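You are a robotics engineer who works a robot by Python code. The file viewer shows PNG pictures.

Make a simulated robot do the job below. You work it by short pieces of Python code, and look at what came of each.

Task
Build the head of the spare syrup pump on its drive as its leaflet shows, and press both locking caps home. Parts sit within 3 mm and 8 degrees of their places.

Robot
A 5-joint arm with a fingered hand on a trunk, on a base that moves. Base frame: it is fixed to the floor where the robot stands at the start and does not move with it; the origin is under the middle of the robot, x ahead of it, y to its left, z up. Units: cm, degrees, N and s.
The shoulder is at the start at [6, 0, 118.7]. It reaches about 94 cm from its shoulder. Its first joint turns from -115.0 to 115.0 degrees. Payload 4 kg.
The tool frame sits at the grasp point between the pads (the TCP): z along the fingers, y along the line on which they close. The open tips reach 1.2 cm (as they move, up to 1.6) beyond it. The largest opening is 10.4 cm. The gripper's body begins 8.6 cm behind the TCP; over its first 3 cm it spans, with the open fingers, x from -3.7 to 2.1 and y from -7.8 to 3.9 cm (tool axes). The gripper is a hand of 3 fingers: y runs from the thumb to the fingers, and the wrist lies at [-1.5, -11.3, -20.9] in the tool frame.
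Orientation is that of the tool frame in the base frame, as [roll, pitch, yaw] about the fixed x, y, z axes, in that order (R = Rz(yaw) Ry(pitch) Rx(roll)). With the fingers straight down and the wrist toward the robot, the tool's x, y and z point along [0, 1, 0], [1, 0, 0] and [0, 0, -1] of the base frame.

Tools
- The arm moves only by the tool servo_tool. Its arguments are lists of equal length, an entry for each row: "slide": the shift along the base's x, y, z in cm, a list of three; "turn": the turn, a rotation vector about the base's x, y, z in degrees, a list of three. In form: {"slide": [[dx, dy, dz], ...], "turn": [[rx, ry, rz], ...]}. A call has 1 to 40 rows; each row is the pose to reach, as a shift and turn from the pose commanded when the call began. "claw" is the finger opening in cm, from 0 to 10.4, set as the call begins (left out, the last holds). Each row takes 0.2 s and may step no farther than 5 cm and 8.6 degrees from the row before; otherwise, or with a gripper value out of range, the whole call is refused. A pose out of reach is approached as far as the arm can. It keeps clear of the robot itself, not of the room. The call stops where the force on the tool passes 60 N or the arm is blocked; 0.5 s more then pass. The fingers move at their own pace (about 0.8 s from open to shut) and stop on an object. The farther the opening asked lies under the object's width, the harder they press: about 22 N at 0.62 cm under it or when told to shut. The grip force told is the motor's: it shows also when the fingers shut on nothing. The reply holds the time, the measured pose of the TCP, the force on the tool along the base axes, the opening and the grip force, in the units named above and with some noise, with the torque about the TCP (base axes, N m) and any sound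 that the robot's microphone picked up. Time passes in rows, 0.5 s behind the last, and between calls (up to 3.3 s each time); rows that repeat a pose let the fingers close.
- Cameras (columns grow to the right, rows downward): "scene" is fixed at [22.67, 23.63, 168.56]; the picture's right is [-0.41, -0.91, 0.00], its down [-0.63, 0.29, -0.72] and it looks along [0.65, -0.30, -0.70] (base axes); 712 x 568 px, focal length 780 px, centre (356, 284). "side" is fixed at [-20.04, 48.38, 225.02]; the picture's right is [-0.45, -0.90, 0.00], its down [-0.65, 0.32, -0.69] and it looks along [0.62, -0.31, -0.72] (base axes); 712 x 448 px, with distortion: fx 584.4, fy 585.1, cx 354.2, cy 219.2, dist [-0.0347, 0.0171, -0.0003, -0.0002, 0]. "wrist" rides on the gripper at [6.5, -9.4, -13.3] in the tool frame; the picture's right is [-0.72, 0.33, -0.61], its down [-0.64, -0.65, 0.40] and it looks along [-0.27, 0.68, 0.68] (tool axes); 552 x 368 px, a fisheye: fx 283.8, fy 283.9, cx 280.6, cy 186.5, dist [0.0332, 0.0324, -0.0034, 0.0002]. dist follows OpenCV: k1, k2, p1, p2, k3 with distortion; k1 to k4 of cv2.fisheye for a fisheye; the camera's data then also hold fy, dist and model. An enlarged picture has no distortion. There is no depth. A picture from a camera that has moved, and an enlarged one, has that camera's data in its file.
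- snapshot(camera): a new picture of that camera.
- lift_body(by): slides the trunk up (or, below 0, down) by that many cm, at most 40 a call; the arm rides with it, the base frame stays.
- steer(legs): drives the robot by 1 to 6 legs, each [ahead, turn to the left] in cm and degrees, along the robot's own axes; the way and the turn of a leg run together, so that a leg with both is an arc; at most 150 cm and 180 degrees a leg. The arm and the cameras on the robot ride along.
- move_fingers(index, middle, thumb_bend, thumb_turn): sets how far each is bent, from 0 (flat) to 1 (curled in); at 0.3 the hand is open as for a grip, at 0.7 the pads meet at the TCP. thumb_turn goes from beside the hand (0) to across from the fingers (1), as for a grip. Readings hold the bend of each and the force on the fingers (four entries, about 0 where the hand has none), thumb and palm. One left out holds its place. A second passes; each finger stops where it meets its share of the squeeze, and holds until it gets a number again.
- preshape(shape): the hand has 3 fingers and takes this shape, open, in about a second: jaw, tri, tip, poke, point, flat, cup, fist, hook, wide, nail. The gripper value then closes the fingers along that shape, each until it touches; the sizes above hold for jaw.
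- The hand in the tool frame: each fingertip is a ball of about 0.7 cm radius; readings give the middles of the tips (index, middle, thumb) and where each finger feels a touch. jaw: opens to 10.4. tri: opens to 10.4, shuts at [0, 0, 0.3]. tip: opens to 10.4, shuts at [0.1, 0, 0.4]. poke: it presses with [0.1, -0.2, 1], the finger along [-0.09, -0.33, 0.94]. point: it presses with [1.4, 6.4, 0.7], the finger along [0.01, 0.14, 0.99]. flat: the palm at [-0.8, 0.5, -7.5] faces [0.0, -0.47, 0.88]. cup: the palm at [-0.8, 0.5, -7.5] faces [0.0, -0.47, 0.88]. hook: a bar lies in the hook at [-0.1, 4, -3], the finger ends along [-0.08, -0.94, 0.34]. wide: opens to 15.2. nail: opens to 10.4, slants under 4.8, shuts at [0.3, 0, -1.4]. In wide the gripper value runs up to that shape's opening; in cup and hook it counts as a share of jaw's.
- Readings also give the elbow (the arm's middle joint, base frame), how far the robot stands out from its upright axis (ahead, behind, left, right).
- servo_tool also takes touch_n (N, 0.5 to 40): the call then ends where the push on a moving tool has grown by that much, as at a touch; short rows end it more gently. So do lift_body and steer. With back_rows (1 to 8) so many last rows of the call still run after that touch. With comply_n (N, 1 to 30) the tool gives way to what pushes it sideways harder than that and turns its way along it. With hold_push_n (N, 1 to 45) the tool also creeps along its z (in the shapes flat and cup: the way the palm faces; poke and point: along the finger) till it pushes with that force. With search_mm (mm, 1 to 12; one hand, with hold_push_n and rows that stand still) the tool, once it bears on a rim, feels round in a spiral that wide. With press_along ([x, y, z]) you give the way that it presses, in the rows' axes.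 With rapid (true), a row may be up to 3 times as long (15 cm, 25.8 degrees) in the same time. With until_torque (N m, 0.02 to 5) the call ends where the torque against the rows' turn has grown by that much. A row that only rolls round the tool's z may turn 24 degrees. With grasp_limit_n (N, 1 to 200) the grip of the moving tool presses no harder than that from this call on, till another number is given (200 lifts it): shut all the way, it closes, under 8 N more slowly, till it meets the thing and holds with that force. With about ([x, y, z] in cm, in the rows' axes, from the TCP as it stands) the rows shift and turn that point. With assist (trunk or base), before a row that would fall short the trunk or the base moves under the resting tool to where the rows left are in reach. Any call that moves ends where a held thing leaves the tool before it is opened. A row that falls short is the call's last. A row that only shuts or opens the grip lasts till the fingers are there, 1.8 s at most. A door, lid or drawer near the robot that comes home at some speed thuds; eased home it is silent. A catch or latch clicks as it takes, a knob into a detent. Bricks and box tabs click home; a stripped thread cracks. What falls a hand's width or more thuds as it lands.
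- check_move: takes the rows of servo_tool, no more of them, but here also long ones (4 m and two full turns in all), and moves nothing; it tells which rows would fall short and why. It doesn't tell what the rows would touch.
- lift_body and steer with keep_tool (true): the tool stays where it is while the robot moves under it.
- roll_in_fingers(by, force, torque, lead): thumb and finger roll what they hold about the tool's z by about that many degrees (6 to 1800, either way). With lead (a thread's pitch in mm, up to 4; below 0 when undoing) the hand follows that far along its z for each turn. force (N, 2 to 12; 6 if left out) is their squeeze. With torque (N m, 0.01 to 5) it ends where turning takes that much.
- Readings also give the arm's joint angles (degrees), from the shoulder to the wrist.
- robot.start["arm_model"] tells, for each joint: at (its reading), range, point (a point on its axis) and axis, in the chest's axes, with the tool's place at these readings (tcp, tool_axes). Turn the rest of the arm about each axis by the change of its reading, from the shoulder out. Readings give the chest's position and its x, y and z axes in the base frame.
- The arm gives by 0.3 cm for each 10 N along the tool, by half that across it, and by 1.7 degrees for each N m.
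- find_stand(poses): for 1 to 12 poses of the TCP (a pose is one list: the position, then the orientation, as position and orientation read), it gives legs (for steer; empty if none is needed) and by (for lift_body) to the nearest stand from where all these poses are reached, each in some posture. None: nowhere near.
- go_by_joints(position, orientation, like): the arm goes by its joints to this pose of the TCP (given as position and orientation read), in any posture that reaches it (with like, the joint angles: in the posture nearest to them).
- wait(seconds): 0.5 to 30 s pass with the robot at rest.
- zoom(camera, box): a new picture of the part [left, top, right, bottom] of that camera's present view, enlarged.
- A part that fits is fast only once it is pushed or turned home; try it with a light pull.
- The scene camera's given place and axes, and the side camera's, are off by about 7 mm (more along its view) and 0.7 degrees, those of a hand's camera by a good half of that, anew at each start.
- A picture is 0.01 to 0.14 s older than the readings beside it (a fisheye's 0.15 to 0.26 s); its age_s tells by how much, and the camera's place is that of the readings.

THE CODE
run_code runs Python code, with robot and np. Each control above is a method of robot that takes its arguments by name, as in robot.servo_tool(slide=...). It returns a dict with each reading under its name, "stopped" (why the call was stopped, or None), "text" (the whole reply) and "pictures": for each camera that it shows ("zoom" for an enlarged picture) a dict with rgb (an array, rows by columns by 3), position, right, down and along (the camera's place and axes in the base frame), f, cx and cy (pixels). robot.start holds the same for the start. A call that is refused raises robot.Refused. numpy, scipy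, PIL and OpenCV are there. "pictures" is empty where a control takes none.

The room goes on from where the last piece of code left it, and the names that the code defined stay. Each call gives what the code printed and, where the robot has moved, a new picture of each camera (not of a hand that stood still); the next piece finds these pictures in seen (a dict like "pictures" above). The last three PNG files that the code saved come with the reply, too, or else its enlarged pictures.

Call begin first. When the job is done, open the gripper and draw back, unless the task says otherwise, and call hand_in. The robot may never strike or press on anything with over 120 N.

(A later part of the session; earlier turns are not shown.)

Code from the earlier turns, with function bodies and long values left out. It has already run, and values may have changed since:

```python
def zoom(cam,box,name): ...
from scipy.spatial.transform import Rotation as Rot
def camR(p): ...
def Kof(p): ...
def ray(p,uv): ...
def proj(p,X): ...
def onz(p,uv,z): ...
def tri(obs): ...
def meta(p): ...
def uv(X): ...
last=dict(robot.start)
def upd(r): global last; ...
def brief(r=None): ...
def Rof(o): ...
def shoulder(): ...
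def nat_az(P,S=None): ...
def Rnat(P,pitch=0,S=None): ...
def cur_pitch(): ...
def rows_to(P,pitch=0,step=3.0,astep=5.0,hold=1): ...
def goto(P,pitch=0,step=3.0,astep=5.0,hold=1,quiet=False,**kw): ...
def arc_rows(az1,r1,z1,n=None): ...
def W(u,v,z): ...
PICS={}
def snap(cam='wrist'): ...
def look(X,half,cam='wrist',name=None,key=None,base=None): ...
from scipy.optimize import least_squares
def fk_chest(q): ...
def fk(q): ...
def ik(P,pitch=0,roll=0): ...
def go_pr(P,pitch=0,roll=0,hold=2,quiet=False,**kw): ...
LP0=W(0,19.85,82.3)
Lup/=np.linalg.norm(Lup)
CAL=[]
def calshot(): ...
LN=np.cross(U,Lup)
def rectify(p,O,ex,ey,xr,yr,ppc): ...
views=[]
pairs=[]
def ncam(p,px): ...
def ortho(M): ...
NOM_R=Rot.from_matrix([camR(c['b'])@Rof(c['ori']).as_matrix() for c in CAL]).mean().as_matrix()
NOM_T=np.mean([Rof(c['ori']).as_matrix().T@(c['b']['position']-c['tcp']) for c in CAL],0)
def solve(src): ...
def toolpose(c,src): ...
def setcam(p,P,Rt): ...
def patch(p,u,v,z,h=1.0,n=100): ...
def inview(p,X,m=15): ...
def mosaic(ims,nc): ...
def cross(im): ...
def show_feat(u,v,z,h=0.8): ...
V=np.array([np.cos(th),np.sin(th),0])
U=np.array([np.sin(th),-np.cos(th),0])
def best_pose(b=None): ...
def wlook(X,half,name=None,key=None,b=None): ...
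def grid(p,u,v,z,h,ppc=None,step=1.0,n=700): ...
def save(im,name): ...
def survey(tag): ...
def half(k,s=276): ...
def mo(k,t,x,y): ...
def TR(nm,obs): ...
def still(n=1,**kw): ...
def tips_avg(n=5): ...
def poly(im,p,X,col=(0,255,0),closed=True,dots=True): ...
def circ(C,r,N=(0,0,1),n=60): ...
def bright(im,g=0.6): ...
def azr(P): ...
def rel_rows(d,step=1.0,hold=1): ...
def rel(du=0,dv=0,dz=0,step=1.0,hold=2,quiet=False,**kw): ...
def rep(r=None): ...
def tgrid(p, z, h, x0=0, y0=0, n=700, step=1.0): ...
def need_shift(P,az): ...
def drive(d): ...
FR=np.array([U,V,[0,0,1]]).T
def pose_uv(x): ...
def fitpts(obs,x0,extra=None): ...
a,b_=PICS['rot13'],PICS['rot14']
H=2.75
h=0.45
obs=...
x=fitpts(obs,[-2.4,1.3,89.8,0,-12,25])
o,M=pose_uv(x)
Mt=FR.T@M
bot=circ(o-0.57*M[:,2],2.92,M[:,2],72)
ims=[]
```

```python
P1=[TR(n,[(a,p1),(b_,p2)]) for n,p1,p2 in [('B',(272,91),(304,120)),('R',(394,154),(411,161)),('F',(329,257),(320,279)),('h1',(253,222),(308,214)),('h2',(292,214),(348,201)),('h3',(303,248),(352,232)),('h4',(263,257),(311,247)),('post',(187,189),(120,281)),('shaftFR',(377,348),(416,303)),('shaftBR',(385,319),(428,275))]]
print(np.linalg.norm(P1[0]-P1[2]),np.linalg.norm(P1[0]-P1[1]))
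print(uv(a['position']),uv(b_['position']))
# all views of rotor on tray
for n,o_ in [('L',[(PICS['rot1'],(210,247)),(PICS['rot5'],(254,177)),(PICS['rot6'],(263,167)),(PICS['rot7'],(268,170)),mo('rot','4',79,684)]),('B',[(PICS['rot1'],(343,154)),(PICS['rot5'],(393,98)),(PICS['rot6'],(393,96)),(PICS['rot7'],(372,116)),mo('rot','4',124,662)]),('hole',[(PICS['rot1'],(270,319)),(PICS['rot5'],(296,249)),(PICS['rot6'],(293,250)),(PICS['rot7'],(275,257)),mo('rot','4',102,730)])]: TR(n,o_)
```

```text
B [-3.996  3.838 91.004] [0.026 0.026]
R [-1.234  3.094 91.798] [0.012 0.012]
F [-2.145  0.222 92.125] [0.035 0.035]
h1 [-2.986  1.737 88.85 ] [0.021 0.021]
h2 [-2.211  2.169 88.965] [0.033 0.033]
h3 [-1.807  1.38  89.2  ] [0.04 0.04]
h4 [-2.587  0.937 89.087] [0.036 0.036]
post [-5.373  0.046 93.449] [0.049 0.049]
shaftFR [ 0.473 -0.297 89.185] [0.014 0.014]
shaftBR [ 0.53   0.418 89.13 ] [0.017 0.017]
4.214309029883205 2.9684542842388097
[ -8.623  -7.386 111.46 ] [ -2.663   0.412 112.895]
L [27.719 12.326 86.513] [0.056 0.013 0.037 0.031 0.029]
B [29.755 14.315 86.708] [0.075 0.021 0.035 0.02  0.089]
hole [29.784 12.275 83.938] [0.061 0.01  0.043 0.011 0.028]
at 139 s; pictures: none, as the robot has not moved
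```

```python
U0=np.array([np.sin(np.radians(31)),-np.cos(np.radians(31)),0])
def solve2(src,sig=0.0015):
    TP=[toolpose(c,src) for c in CAL];n=len(CAL)
    def res(x):
        dt=x[:3];Rc=Rot.from_rotvec(x[3:6],degrees=True).as_matrix()@NOM_R
        N=LN+x[6]*U0+x[7]*Lup;O=LP0+x[8]*LN
        d=x[9:].reshape(n,6);C=[];
        for i in range(n):
            Rt=Rot.from_rotvec(d[i,3:],degrees=True).as_matrix()@TP[i][1];C.append((TP[i][0]+d[i,:3]+Rt@(NOM_T+dt),Rc@Rt.T))
        out=[]
        for a,b,pa,pb in pairs:
            o,Rm=C[views[a]['i']];dd=ncam(views[a]['p'],pa)@Rm;X=o+dd*(((O-o)@N)/(dd@N))[:,None]
            o,Rm=C[views[b]['i']];c=(X-o)@Rm.T;c/=np.linalg.norm(c,axis=1)[:,None];e=ncam(views[b]['p'],pb);e/=np.linalg.norm(e,axis=1)[:,None]
            out.append((c-e).ravel()/sig)
        out+= [d[:,:3].ravel()/0.06,d[:,3:].ravel()/0.07,dt/0.4,x[3:6]/0.4]
        return np.concatenate(out)
    s=least_squares(res,np.zeros(9+6*n))
    d=s.x[9:].reshape(n,6);cov=np.linalg.inv(s.jac.T@s.jac)
    print(src,'dt',s.x[:3],'dr',s.x[3:6],'plane',s.x[6:9],'rms',np.sqrt(np.mean(s.fun**2))*sig,'pose dev',d.std(0),'sig',np.sqrt(np.diag(cov))[:9])
    return s
s2=solve2('avg');s3=solve2('avg',0.004)
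for k in('cam','tcp','fk'): solve2(k,0.003)
```

```text
avg dt [-0.101 -0.212  0.108] dr [ 0.423 -0.066 -0.098] plane [-0.017  0.112  0.959] rms 0.0001732388218703318 pose dev [0.037 0.036 0.038 0.04  0.029 0.039] sig [0.061 0.067 0.079 0.068 0.066 0.091 0.001 0.002 0.109]
avg dt [-0.093 -0.199  0.102] dr [ 0.434 -0.063 -0.09 ] plane [-0.017  0.112  0.952] rms 0.0001936682084305415 pose dev [0.031 0.032 0.034 0.031 0.019 0.03 ] sig [0.074 0.076 0.086 0.087 0.09  0.107 0.002 0.003 0.116]
cam dt [-0.22  -0.2    0.191] dr [ 0.525 -0.025 -0.131] plane [-0.018  0.114  1.137] rms 0.00020094560192961944 pose dev [0.05  0.051 0.057 0.047 0.035 0.023] sig [0.069 0.073 0.084 0.08  0.082 0.103 0.002 0.002 0.113]
tcp dt [-0.032 -0.231 -0.003] dr [ 0.411 -0.098 -0.107] plane [-0.018  0.111  0.975] rms 0.00021423040596934572 pose dev [0.06  0.053 0.061 0.068 0.03  0.073] sig [0.07  0.073 0.084 0.08  0.082 0.103 0.002 0.002 0.113]
fk dt [-0.057 -0.184  0.117] dr [ 0.386 -0.063 -0.06 ] plane [-0.016  0.112  0.828] rms 0.0001866891406524237 pose dev [0.034 0.028 0.046 0.03  0.036 0.034] sig [0.07  0.073 0.084 0.08  0.082 0.103 0.002 0.002 0.114]
at 139 s; pictures: none, as the robot has not moved
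```

```python
s=s2;CT=NOM_T+s.x[:3];CR=Rot.from_rotvec(s.x[3:6],degrees=True).as_matrix()@NOM_R
d=s.x[9:].reshape(-1,6)
for i,c in enumerate(CAL):
    P,Rt=toolpose(c,'avg');P=P+d[i,:3];Rt=Rot.from_rotvec(d[i,3:],degrees=True).as_matrix()@Rt
    c['zz']=[setcam(p,P,Rt) for p in c['z']]
for k,p in PICS.items():
    if 'Rt' in p: PICS[k]=setcam(p,p['P'],p['Rt'])
save(mosaic(show_feat(-5.45,0,93.5)+show_feat(0,0,89.3)+show_feat(5.45,0,93.5),8),'a.png')
a,b_=PICS['rot13'],PICS['rot14']
P1=[TR(n,[(a,p1),(b_,p2)]) for n,p1,p2 in [('B',(272,91),(304,120)),('R',(394,154),(411,161)),('F',(329,257),(320,279)),('post',(187,189),(120,281)),('shaftFR',(377,348),(416,303)),('shaftBR',(385,319),(428,275))]]
for n,o_ in [('L',[(PICS['rot1'],(210,247)),(PICS['rot5'],(254,177)),(PICS['rot6'],(263,167)),(PICS['rot7'],(268,170)),mo('rot','4',79,684)]),('B',[(PICS['rot1'],(343,154)),(PICS['rot5'],(393,98)),(PICS['rot6'],(393,96)),(PICS['rot7'],(372,116)),mo('rot','4',124,662)]),('hole',[(PICS['rot1'],(270,319)),(PICS['rot5'],(296,249)),(PICS['rot6'],(293,250)),(PICS['rot7'],(275,257)),mo('rot','4',102,730)])]: TR(n,o_)
TR('yel knob',[(PICS['yel1'],(317,284)),mo('yel','4',314,708)])
TR('yel hL',[(PICS['yel1'],(151,294)),mo('yel','3',271,508),mo('yel','4',253,715)])
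TR('yel hF',[(PICS['yel1'],(272,438)),mo('yel','3',297,548),mo('yel','4',305,768)])
TR('hou L',[(PICS['hou1'],(77,229)),mo('hou','2',448,273),mo('hou','3',451,471),mo('hou','4',439,688)])
TR('hou R',[(PICS['hou1'],(485,289)),mo('hou','2',575,312),mo('hou','3',571,530),mo('hou','4',580,732)])
TR('cov knob',[mo('cov','1',716,120),mo('cov','2',723,329),mo('cov','3',717,504),mo('cov','4',724,699)])
TR('roll1',[mo('rA','1',947,93),mo('rA','2',944,306),mo('rA','3',932,486),mo('rA','4',948,676)])
TR('cap2',[mo('rA','1',856,169),mo('rA','2',863,376),mo('rA','3',868,518),mo('rA','4',868,725)])
TR('roll4',[mo('rC','3',1312,510),mo('rC','4',1319,709)])
```

```text
B [-4.068  3.794 91.151] [0.024 0.024]
R [-1.305  3.05  91.945] [0.01 0.01]
F [-2.215  0.178 92.272] [0.033 0.033]
post [-5.444  0.002 93.596] [0.048 0.048]
shaftFR [ 0.402 -0.341 89.332] [0.013 0.013]
shaftBR [ 0.459  0.374 89.277] [0.016 0.016]
L [27.631 12.271 86.692] [0.047 0.019 0.033 0.028 0.023]
B [29.666 14.259 86.882] [0.068 0.016 0.029 0.026 0.085]
hole [29.691 12.218 84.125] [0.054 0.01  0.042 0.014 0.022]
yel knob [28.874  4.427 85.626] [0.032 0.032]
yel hL [26.93   4.394 84.134] [0.071 0.152 0.083]
yel hF [29.024  2.397 83.972] [0.024 0.033 0.052]
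hou L [10.976 11.182 87.038] [0.051 0.093 0.1   0.066]
hou R [21.992 11.409 86.955] [0.049 0.15  0.071 0.103]
cov knob [17.071 -2.47  85.601] [0.055 0.146 0.15  0.083]
roll1 [30.673 -1.135 84.415] [0.098 0.132 0.081 0.018]
cap2 [26.452 -3.898 84.045] [0.069 0.095 0.068 0.037]
roll4 [ 20.89  -10.739  84.174] [0.008 0.008]
at 139 s; pictures: a.png
```

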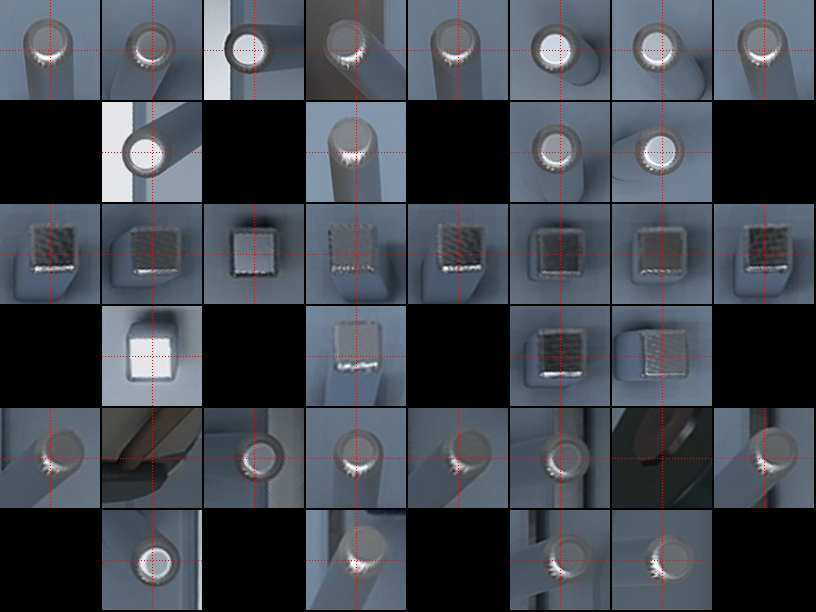

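```python
obs=[(a if o_[0]['f']==a['f'] and o_[0]['cx']==a['cx'] else b_,o_[1],o_[2]) for o_ in obs]
x=fitpts(obs,x);print(x)
x[2]+=0.28;x[0]-=0.05;x[1]-=0.05
RX=x.copy();o,M=pose_uv(RX)
Rg=Rot.from_matrix(np.c_[-M[:,0],M[:,1],-M[:,2]]);Pg=o+1.8*M[:,2]
def ik_full(P,Rg,free_base=True):
    H=np.array(last['chest axes'][0]);H[2]=0;q0=last['joint angles']
    def mk(x): return np.array([x[0],x[1],0,x[2],0,x[3],x[4]])
    def res(x):
        Q,Rq=fk(mk(x));Q=Q+H*(x[5] if free_base else 0)
        return np.r_[Q-P,0.2*(Rq*Rg.inv()).as_rotvec(degrees=True)*(1 if free_base else 0.05)]
    s=least_squares(res,[q0[0],q0[1],q0[3],q0[5],q0[6],0]);q=mk(s.x)
    return q,s.x[5],143.04-q[1]-q[3]-q[5],q[6],(fk(q)[1]*Rg.inv()).as_rotvec(degrees=True)
print(uv(Pg),ik_full(Pg,Rg));print(need_shift(W(0,0,90),0))
```

```text
rms 0.03141179786500339
[ -2.459   1.511  89.142 -13.05  -11.561  28.307]
[-2.951  1.762 91.141] (array([-100.017,   48.876,    0.   ,   89.134,    0.   ,   19.115,  -20.479]), np.float64(24.833368694064422), np.float64(-14.084670169954641), np.float64(-20.47875552147252), array([-0.,  0., -0.]))
18.04181994088409
at 139 s; pictures: none, as the robot has not moved
```

```python
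go_pr(W(-1,2,103),0,0)
drive(24.5)
upd(robot.preshape(shape='tip'));still(3,claw=6.0)
q,d,pi,ro,e=ik_full(Pg,Rg);print(d,pi,ro);q,d,pi,ro,e=ik_full(Pg,Rg,False);print(q,pi,ro,e)
go_pr(W(2,2,103),0,0,hold=3)
p=wlook(W(-2,1,90),5.5,'a.png','rot15')
```

```text
t 140.5 pos [81.56, 16.5, 102.83] ori [-179.9, -0.3, 103.7] F [-0.1, -0.2, 0.2] T [-0.02, 0.03, 0.0] w 0.0 g 12.4 stop None
uvz [ 23.31    2.431 102.89 ] ori [-179.9, -0.2, 104.0] Fuvz [0.1 0.6 0. ] T [-0.05, -0.04, 0.0] w 0.0 g 12.0 ff [0.0, 0.0, 0.1, 0.0, 0.0, 0.1] stop None
base [31.95, -16.23, -58.9] shoulder [  8.113 -57.075 118.65 ]
0.1255286350831811 -14.089663800751538 -20.47266921000912
[-99.643  48.523   0.     89.826   0.     18.78  -20.577] -14.089642354904647 -20.57661873019118 [-0.031 -0.026 -0.016]
t 149.3 pos [82.97, 13.76, 102.89] ori [-179.9, 0.2, 124.7] F [-0.7, 0.4, -0.2] T [-0.01, 0.05, -0.01] w 6.02 g 0.0 stop None
at 149 s; pictures: scene, wrist, side, a.png
```

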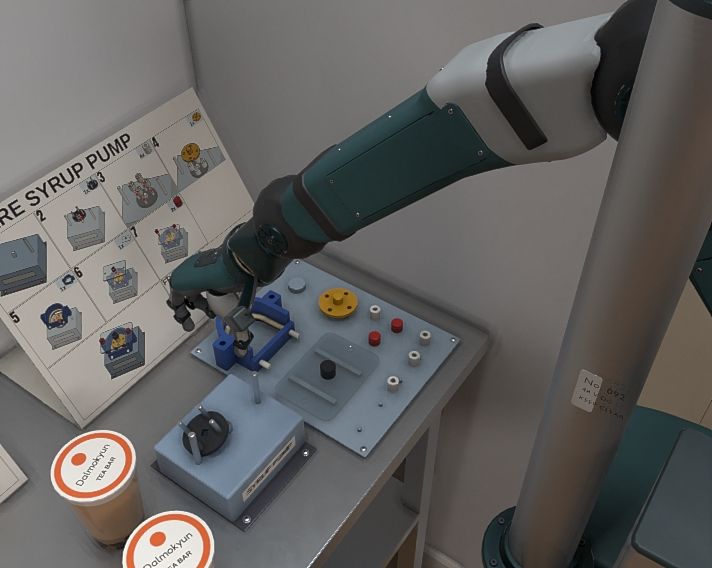

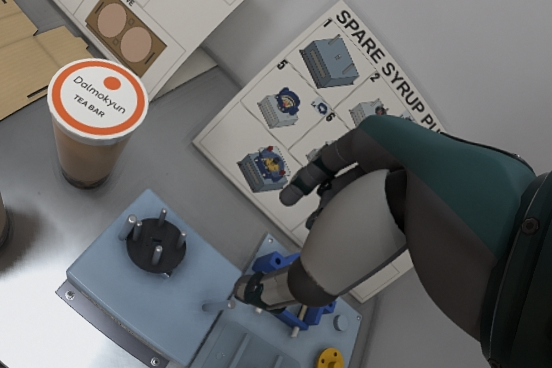

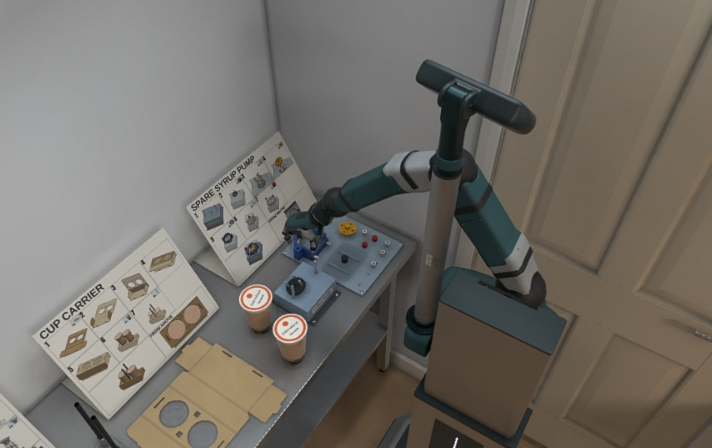

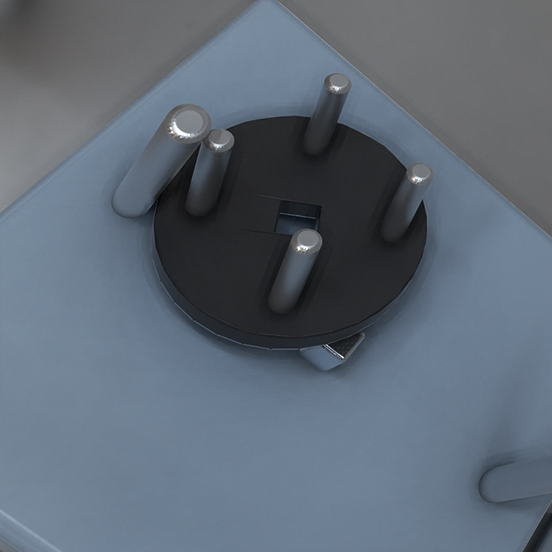

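```python
Ph=Pg+5*M[:,2]
go_pr(Ph+[0,0,3],pi,ro);q,d,pi2,ro2,e=ik_full(Ph,Rg,False);print(pi2,ro2,e);go_pr(Ph,pi2,ro2,hold=3)
p=wlook(o+M[:,2],4.5,'a.png','rot16')
zt=(p['Rt'].T@(o-p['P']));print(zt,p['Rt'].T@M)
save(np.hstack([tgrid(p,zt[2],3.3,n=600),tgrid(p,zt[2]-2.75,3.3,n=600)]),'b.png')
```

```text
t 151.1 pos [80.37, 19.33, 98.94] ori [-164.4, 7.9, 150.6] F [-0.1, -0.3, 1.1] T [0.01, -0.01, 0.03] w 6.06 g 0.1 stop None
-14.10561805034018 -19.71531288332087 [0.22  0.195 0.116]
t 152.2 pos [80.51, 19.33, 95.91] ori [-164.7, 7.6, 149.7] F [0.1, -0.6, 0.9] T [0.02, 0.03, 0.03] w 6.06 g 0.1 stop None
[-0.007 -0.011  6.756] [[-1.    -0.002  0.004]
 [-0.002  1.     0.002]
 [-0.004  0.002 -1.   ]]
at 152 s; pictures: scene, wrist, side, a.png, b.png
```

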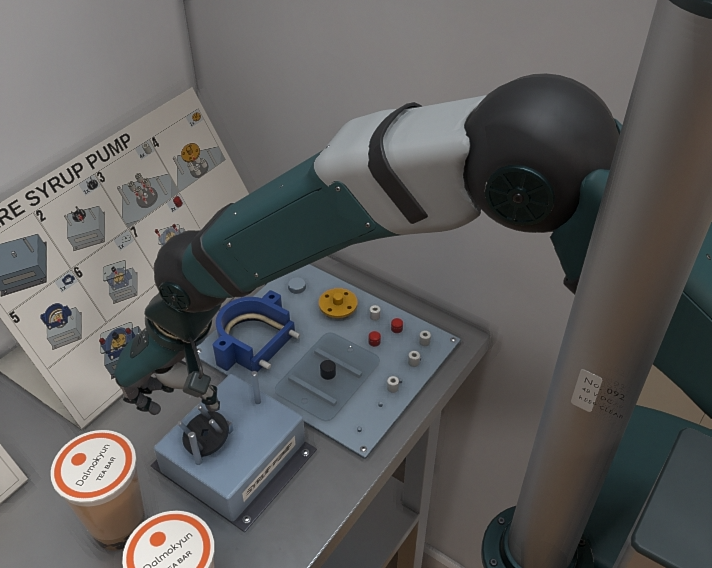

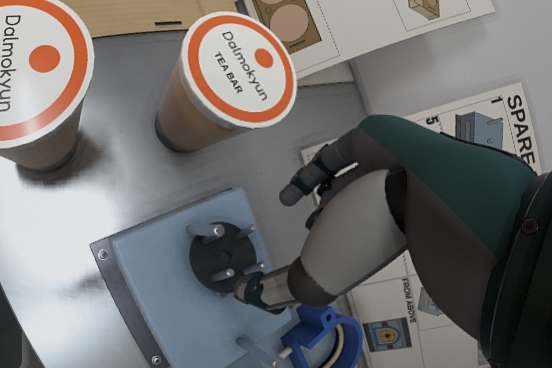

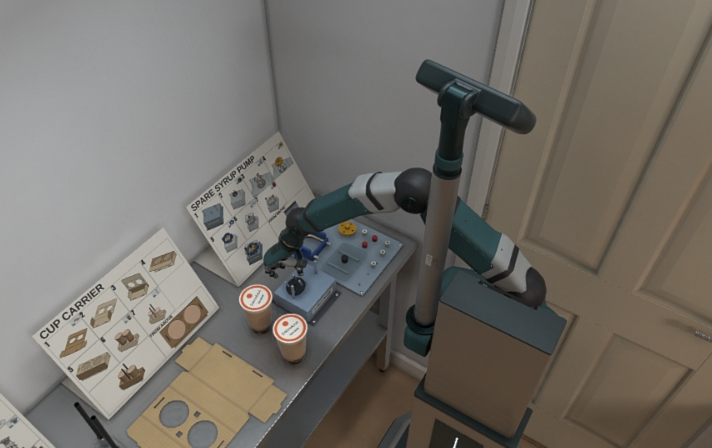

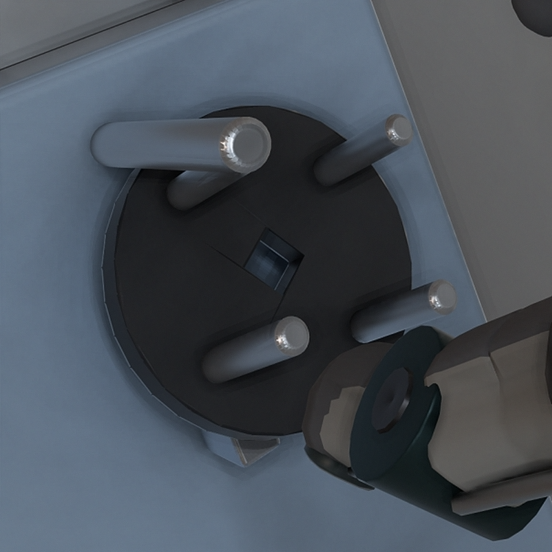

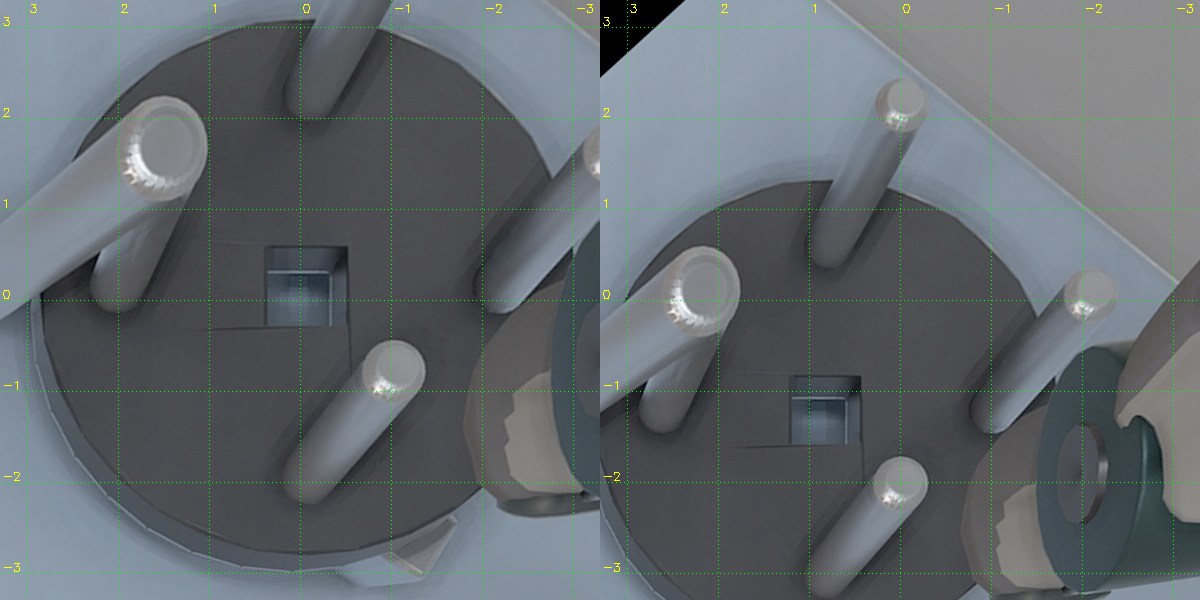

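```python
def trel(dx=0,dy=0,dz=0,step=0.5,hold=2,quiet=False,**kw):
    # shift in tool axes, keeping orientation as near as the arm allows
    q0=np.array(last['joint angles'],float);Pf,Rf=fk(q0);d=Rf.apply([dx,dy,dz])
    n=int(max(1,np.ceil(np.linalg.norm(d)/step)));sl=[];tu=[]
    for i in range(1,n+1):
        q=ik_full(Pf+d*i/n,Rf,False)[0];Q,Rq=fk(q);sl.append((d*i/n).tolist());tu.append((Rq*Rf.inv()).as_rotvec(degrees=True).tolist())
    r=upd(robot.servo_tool(slide=sl+[sl[-1]]*hold,turn=tu+[tu[-1]]*hold,**kw))
    if not quiet: rep(r)
    return r
trel(-0.02,0.08,4.8,touch_n=3)
p=wlook(o+M[:,2],4.5,'a.png','rot17')
zt=(p['Rt'].T@(o-p['P']));print(zt,tips_avg(3))
save(np.hstack([tgrid(p,zt[2],3.3,n=600),tgrid(p,zt[2]-2.75,3.3,n=600)]),'b.png');look(W(-2,1,90),6,cam='scene',name='c.png')
```

```text
uvz [-3.055  1.775 91.34 ] ori [-164.5, 7.8, 149.8] Fuvz [-0.3  0.5  0.4] T [0.03, 0.03, 0.01] w 6.06 g 0.1 ff [0.1, 0.0, 0.0, 0.0, 0.0, 0.0] stop None
    | mean force: [-0.26, 0.06, 0.33]
[ 0.037 -0.052  2.027] [[-0.06  3.72  0.43]
 [-0.87 -0.38 -4.71]
 [ 0.08 -3.82  0.27]]
at 156 s; pictures: scene, wrist, side, a.png, b.png, c.png
```

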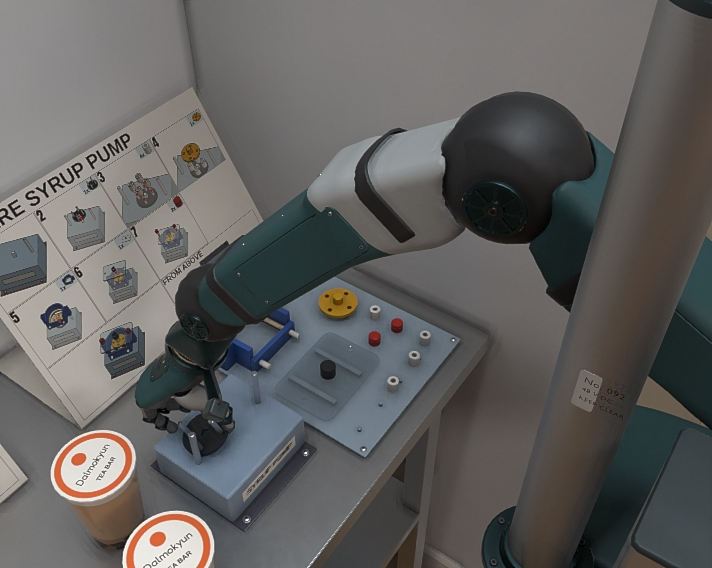

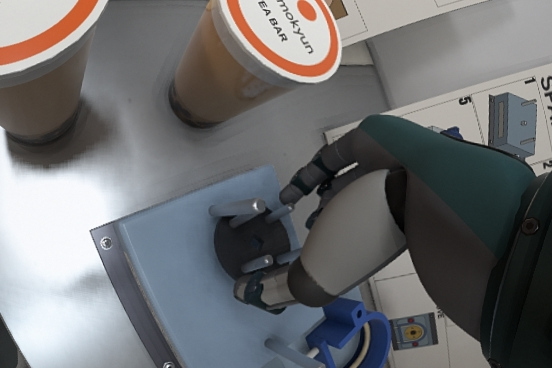

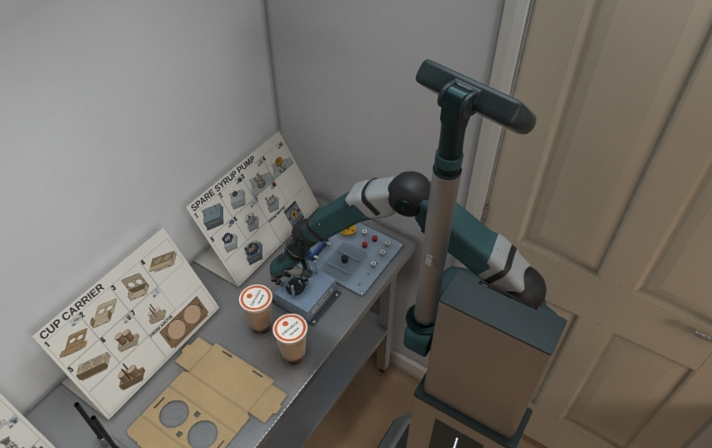

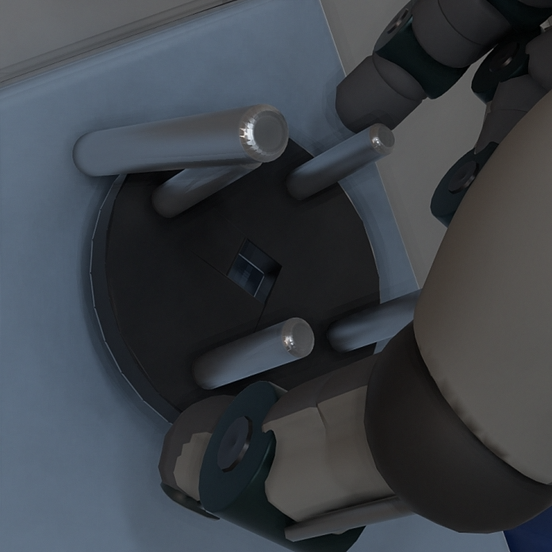

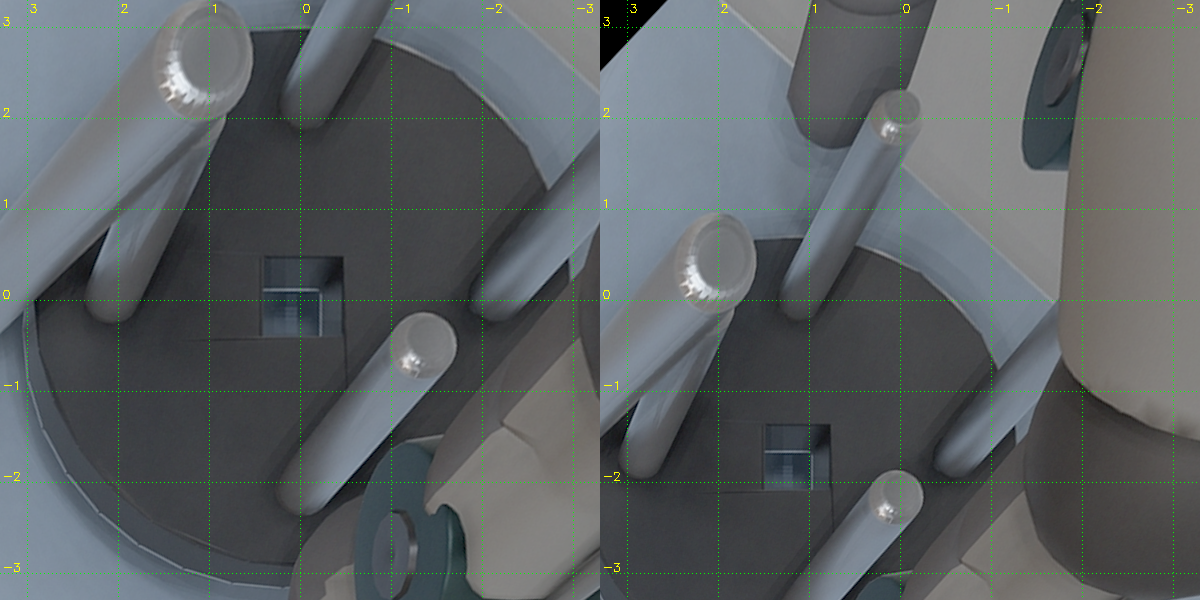

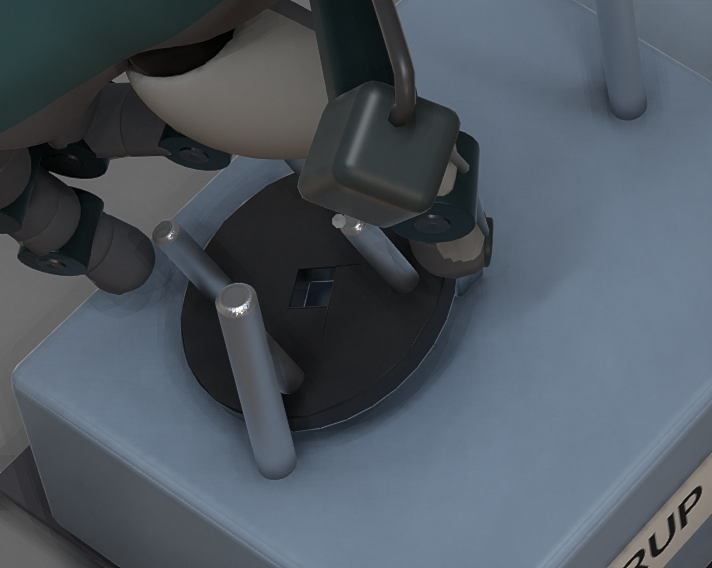

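```python
trel(0.0,-0.03,0.3,touch_n=3)
r=still(6,claw=0,grasp_limit_n=5);rep();print(r['fingertips'])
ims=[]
def handpic(h=4.0,z=1.0,key=None):
    P,Rt=best_pose();return wlook(P+Rt[:,2]*z,h,None,key)
ims.append(handpic(key='g0')['rgb'])
trel(0,0,-0.4,step=0.2);print(last['fingertips']);ims.append(handpic(key='g1')['rgb'])
for i in range(3):
    r=upd(robot.wait(seconds=3));print(r['gripper_width'],r['grasp_force'],r['fingertips'],r.get('touch'))
ims.append(handpic(key='g2')['rgb'])
save(bright(np.hstack(ims)),'a.png')
```

```text
uvz [-3.089  1.795 91.11 ] ori [-164.5, 7.8, 149.8] Fuvz [-0.5  0.4 -0.8] T [0.0, -0.02, 0.01] w 6.06 g 0.1 ff [0.1, 0.0, 0.0, 0.0, 0.0, 0.0] stop None
    | mean force: [0.11, 0.05, 0.24]
uvz [-3.098  1.8   91.1  ] ori [-164.5, 7.8, 149.8] Fuvz [-0.2 -0.3  0.4] T [0.01, 0.01, 0.0] w 4.28 g 4.8 ff [4.7, 0.0, 0.0, 0.0, 4.6, 0.1] stop None
    | mean force: [-0.09, 0.14, -0.21]
    | touch: [[-0.09, 2.31, 0.46], -, [0.06, -2.48, 0.33]]
[[-0.01, 2.75, 0.39], [-0.95, -0.33, -5.78], [-0.06, -3.16, 0.32]]
uvz [-2.956  1.845 91.41 ] ori [-164.5, 7.8, 149.8] Fuvz [0.5 0.7 0.1] T [-0.01, 0.02, -0.04] w 4.28 g 5.5 ff [4.7, 0.0, 0.0, 0.0, 4.6, 0.1] stop None
    | mean force: [0.04, -0.26, 0.26]
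    | touch: [[-0.11, 2.27, 0.39], -, [0.12, -2.44, 0.29]]
[[-0.01, 2.75, 0.39], [-0.9, -0.21, -5.68], [-0.06, -3.16, 0.32]]
4.24 5.5 [[-0.01, 2.75, 0.39], [-0.9, -0.21, -5.68], [-0.09, -3.19, 0.3]] [[-0.08, 2.3, 0.39], None, [-0.05, -2.46, 0.3]]
4.13 4.9 [[-0.01, 2.75, 0.39], [-0.9, -0.21, -5.68], [-0.09, -3.19, 0.3]] [[-0.16, 2.37, 0.4], None, [0.05, -2.51, 0.27]]
4.13 5.2 [[-0.01, 2.75, 0.39], [-0.9, -0.21, -5.68], [-0.09, -3.19, 0.3]] [[-0.09, 2.34, 0.45], None, [-0.04, -2.5, 0.33]]
at 169 s; pictures: scene, wrist, side, a.png
```

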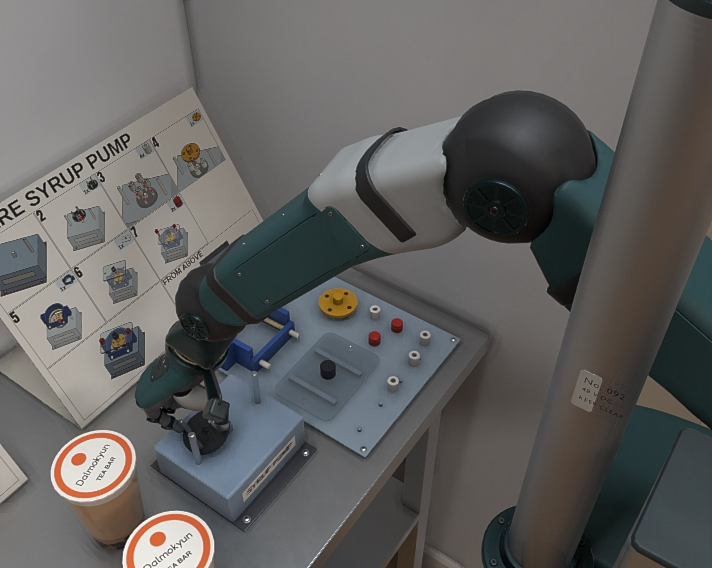

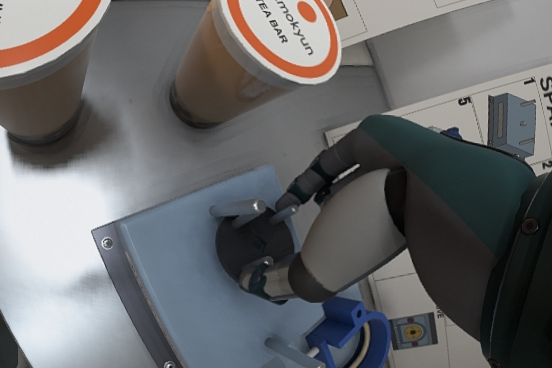

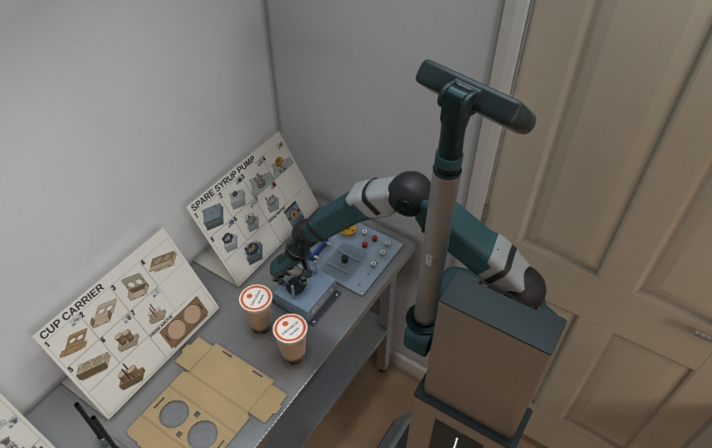

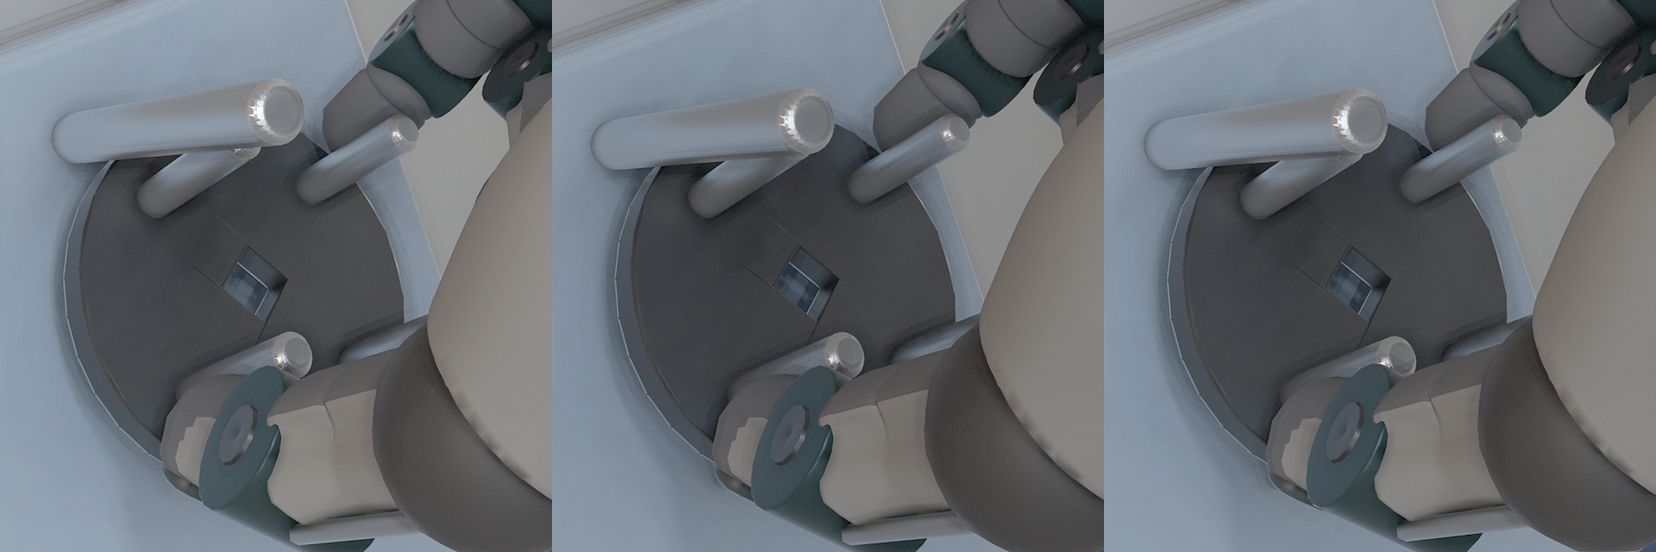

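```python
sl=[(0.8*U*s+0.2*V*s+np.array([0,0,1.0*s])).tolist() for s in(0.33,0.66,1)]
r=upd(robot.servo_tool(slide=sl,turn=[[0,0,0]]*3));rep()
go_pr(W(0,0.5,95),-7,-10,hold=0);go_pr(W(0.5,0,98),0,0,hold=0);go_pr(W(3,0,98),0,0,hold=1);rep()
d=need_shift(W(0,0,90),0);print(d);drive(d);print(azr(W(0,0,90)))
go_pr(W(0,0,97.5),0,0,hold=2);rep()
b=snap();p=wlook(W(0,0,89.6),2.5,None,'d4',b);im1=grid(p,0,0,89.58,1.5,n=450,step=0.5)
p=handpic(key='g3');save(np.hstack([im1,bright(grid(p,0,0,p['P'][2]-1.7,1.5,n=450,step=0.5))]),'b.png')
save(np.hstack([tgrid(p,1.7,3.3,n=600),tgrid(p,1.7-2.75,3.3,n=600)]),'a.png');print(uv(p['P']))
```

```text
uvz [-2.358  2.18  92.48 ] ori [-164.6, 7.9, 149.2] Fuvz [0.4 0.2 0.2] T [0.0, 0.0, 0.04] w 4.13 g 5.0 ff [4.7, 0.0, 0.1, 0.0, 4.8, 0.0] stop None
    | touch: [[-0.09, 2.28, 0.31], -, [0.01, -2.45, 0.29]]
t 171.8 pos [80.52, 14.55, 94.96] ori [-172.7, 5.1, 136.4] F [0.1, -0.3, -0.2] T [-0.01, 0.04, -0.01] w 4.13 g 4.6 stop None
t 172.9 pos [80.43, 13.99, 97.84] ori [-179.9, -0.2, 125.9] F [-0.1, -0.7, -1.4] T [0.0, 0.01, 0.0] w 4.13 g 4.9 stop None
t 173.8 pos [81.76, 11.85, 97.91] ori [-179.9, 0.0, 123.7] F [0.0, -0.9, -0.4] T [0.02, -0.01, 0.01] w 4.13 g 5.1 stop None
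uvz [ 2.973 -0.09  97.91 ] ori [-179.9, 0.0, 123.7] Fuvz [ 0.8 -0.5 -0.4] T [0.02, -0.01, 0.01] w 4.13 g 5.1 ff [4.7, 0.1, 0.0, 0.0, 4.8, 0.0] stop None
    | touch: [[-0.09, 2.29, 0.45], -, [0.05, -2.48, 0.32]]
-6.632051813693923
uvz [-3.991 -0.26  98.   ] ori [-179.9, 0.1, 123.6] Fuvz [-0.3 -0.4 -0.4] T [-0.01, -0.01, 0.01] w 4.13 g 5.3 ff [4.7, 0.0, 0.0, 0.1, 4.8, 0.1] stop None
    | touch: [[-0.07, 2.35, 0.44], -, [-0.02, -2.53, 0.26]]
base [28.06, -10.01, -59.3] shoulder [  1.219 -57.274 118.65 ]
0.2809610800478275
t 177.5 pos [80.21, 14.47, 97.57] ori [-179.9, 0.1, 119.8] F [-0.5, 0.0, -0.8] T [-0.01, -0.03, 0.02] w 4.13 g 5.4 stop None
uvz [-0.071 -0.117 97.57 ] ori [-179.9, 0.1, 119.8] Fuvz [-0.3 -0.4 -0.8] T [-0.01, -0.03, 0.02] w 4.13 g 5.4 ff [4.6, 0.0, 0.0, 0.0, 4.6, 0.0] stop None
    | mean force: [0.66, -0.33, -0.47]
    | touch: [[-0.07, 2.21, 0.41], -, [0.02, -2.5, 0.32]]
[-0.085 -0.06  97.523]
at 178 s; pictures: scene, wrist, side, b.png, a.png
```

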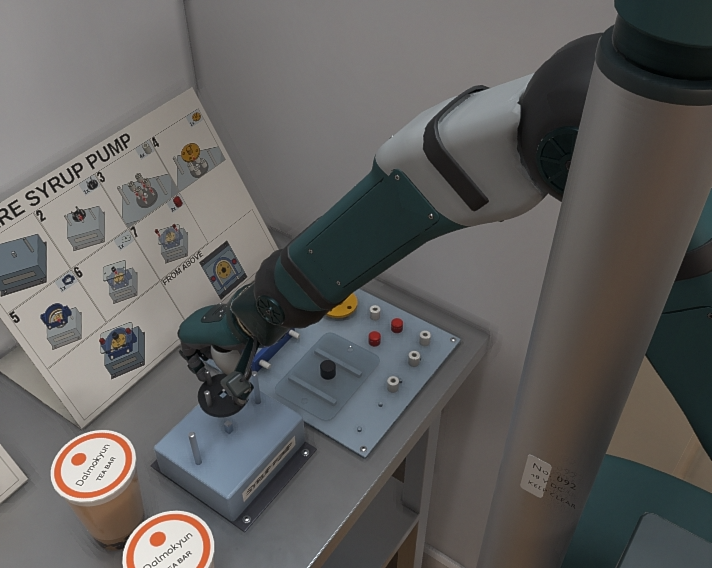

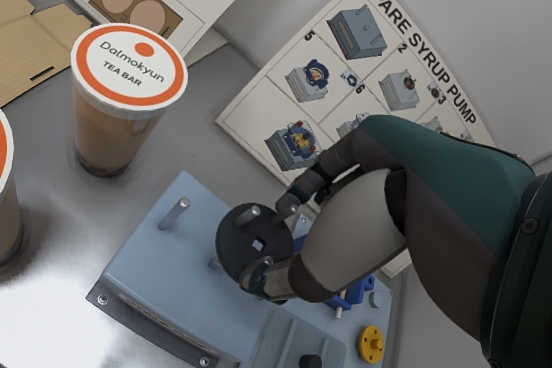

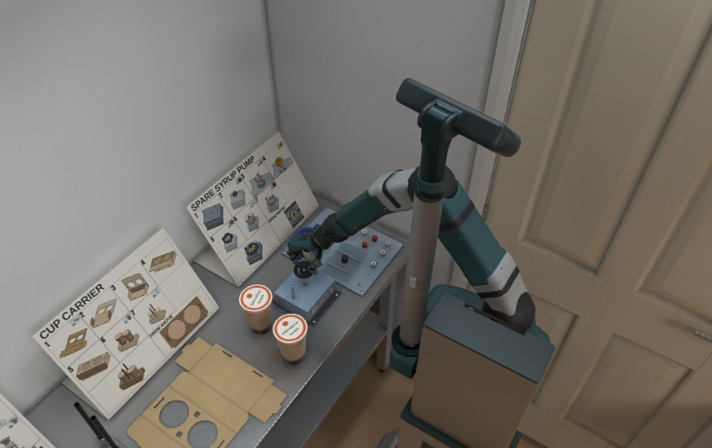

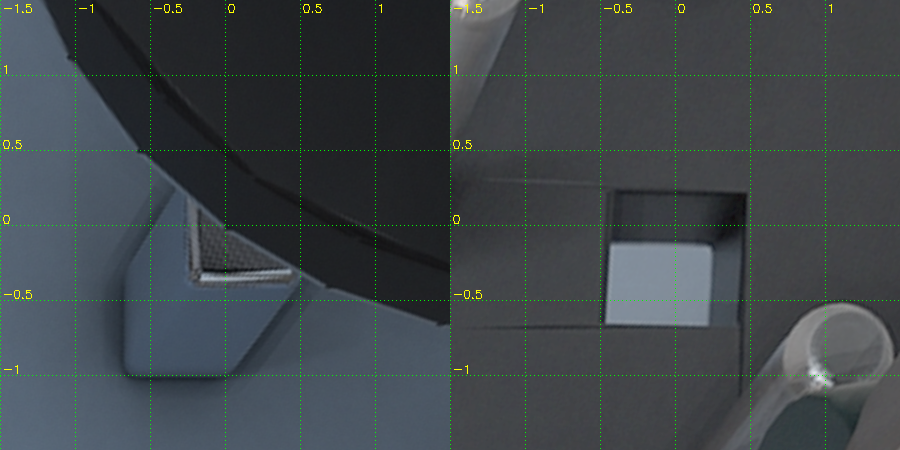

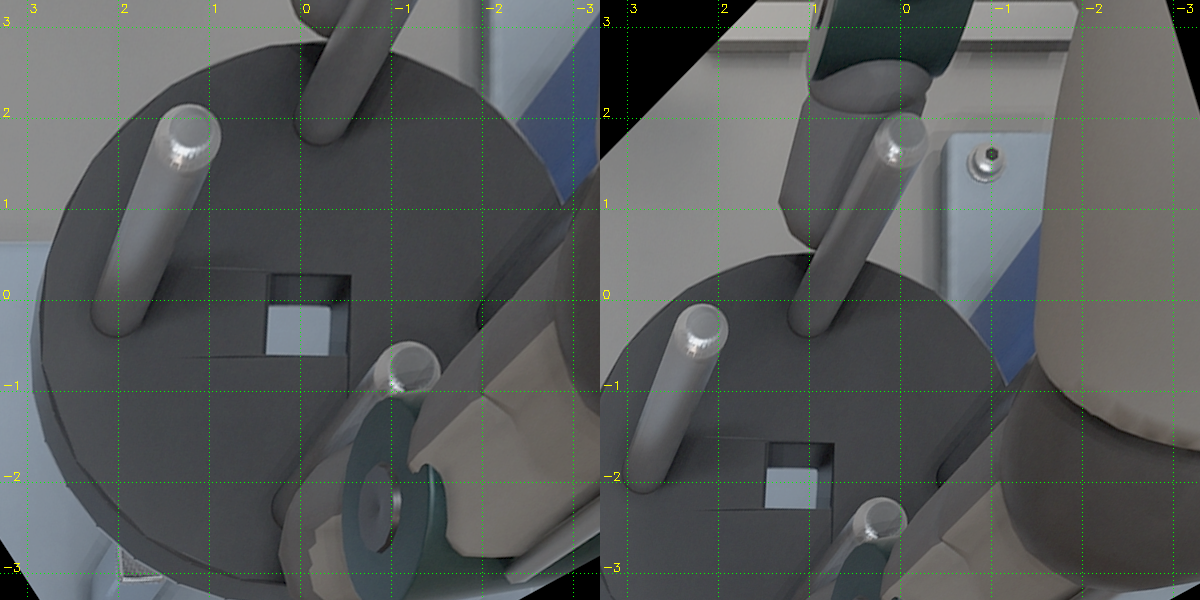

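```python
p=PICS['g3']
def tp(p,x,y,z): return proj(p,p['P']+p['Rt']@np.array([x,y,z]))
obs=[(p,(0,2.1,H),tp(p,-0.03,1.85,-1.05)),(p,(-2.1,0,H),tp(p,2.17,-0.27,-1.05)),(p,(0,-2.1,H),tp(p,0.18,-2.37,-1.05)),
(p,(-h,h,0),tp(p,0.38,0.29,1.7)),(p,(h,h,0),tp(p,-0.56,0.275,1.7)),(p,(h,-h,0),tp(p,-0.53,-0.62,1.7)),(p,(-h,-h,0),tp(p,0.385,-0.62,1.7)),
(p,(-2.1,0,0),tp(p,2.02,-0.11,1.7)),(p,(0,2.1,0),tp(p,-0.22,1.99,1.7))]
xx=fitpts(obs,[0,0,95.8,0,0,0]);print(xx,uv(p['P']))
oo,MM=pose_uv(xx);hb=uv(oo-0.57*MM[:,2]);print('hole bottom',hb)
rel(0.10-hb[0],-0.01-hb[1],90.9-hb[2],step=1,touch_n=3,hold=0);rel(0,0,-1.0,step=0.25,touch_n=2.5)
p=handpic(1.8,1.8,key='g4');print(uv(p['P']));zt_=p['P'][2]-(PICS['g3']['P'][2]-xx[2]);print(zt_)
save(bright(np.hstack([p['rgb'][:450],grid(p,0,0,zt_,1,n=450,step=0.25),grid(p,0,0,89.58,1,n=450,step=0.25)])),'b.png')
```

```text
rms 0.013932159325449344
[ 0.069 -0.12  95.664  1.731 -2.847 -2.66 ] [-0.085 -0.06  97.523]
hole bottom [ 0.098 -0.104 95.095]
uvz [ 0.124 -0.218 93.35 ] ori [-179.9, 0.1, 119.8] Fuvz [-0.1 -0.6 -0.6] T [-0.03, -0.01, -0.01] w 4.16 g 4.8 ff [4.7, 0.0, 0.0, 0.0, 4.7, 0.0] stop None
    | touch: [[-0.11, 2.29, 0.32], -, [-0.13, -2.53, 0.22]]
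uvz [-0.171  0.069 92.28 ] ori [-179.9, 0.1, 119.8] Fuvz [ 0.  -0.6 -1. ] T [0.0, 0.03, 0.01] w 4.22 g 5.0 ff [4.9, 0.1, 0.0, 0.0, 4.9, 0.0] stop None
    | mean force: [0.01, -0.06, -0.84]
    | touch: [[-0.08, 2.27, 0.45], -, [0.07, -2.46, 0.31]]
[-0.091  0.075 92.318]
90.45902378262376
at 181 s; pictures: scene, wrist, side, b.png
```

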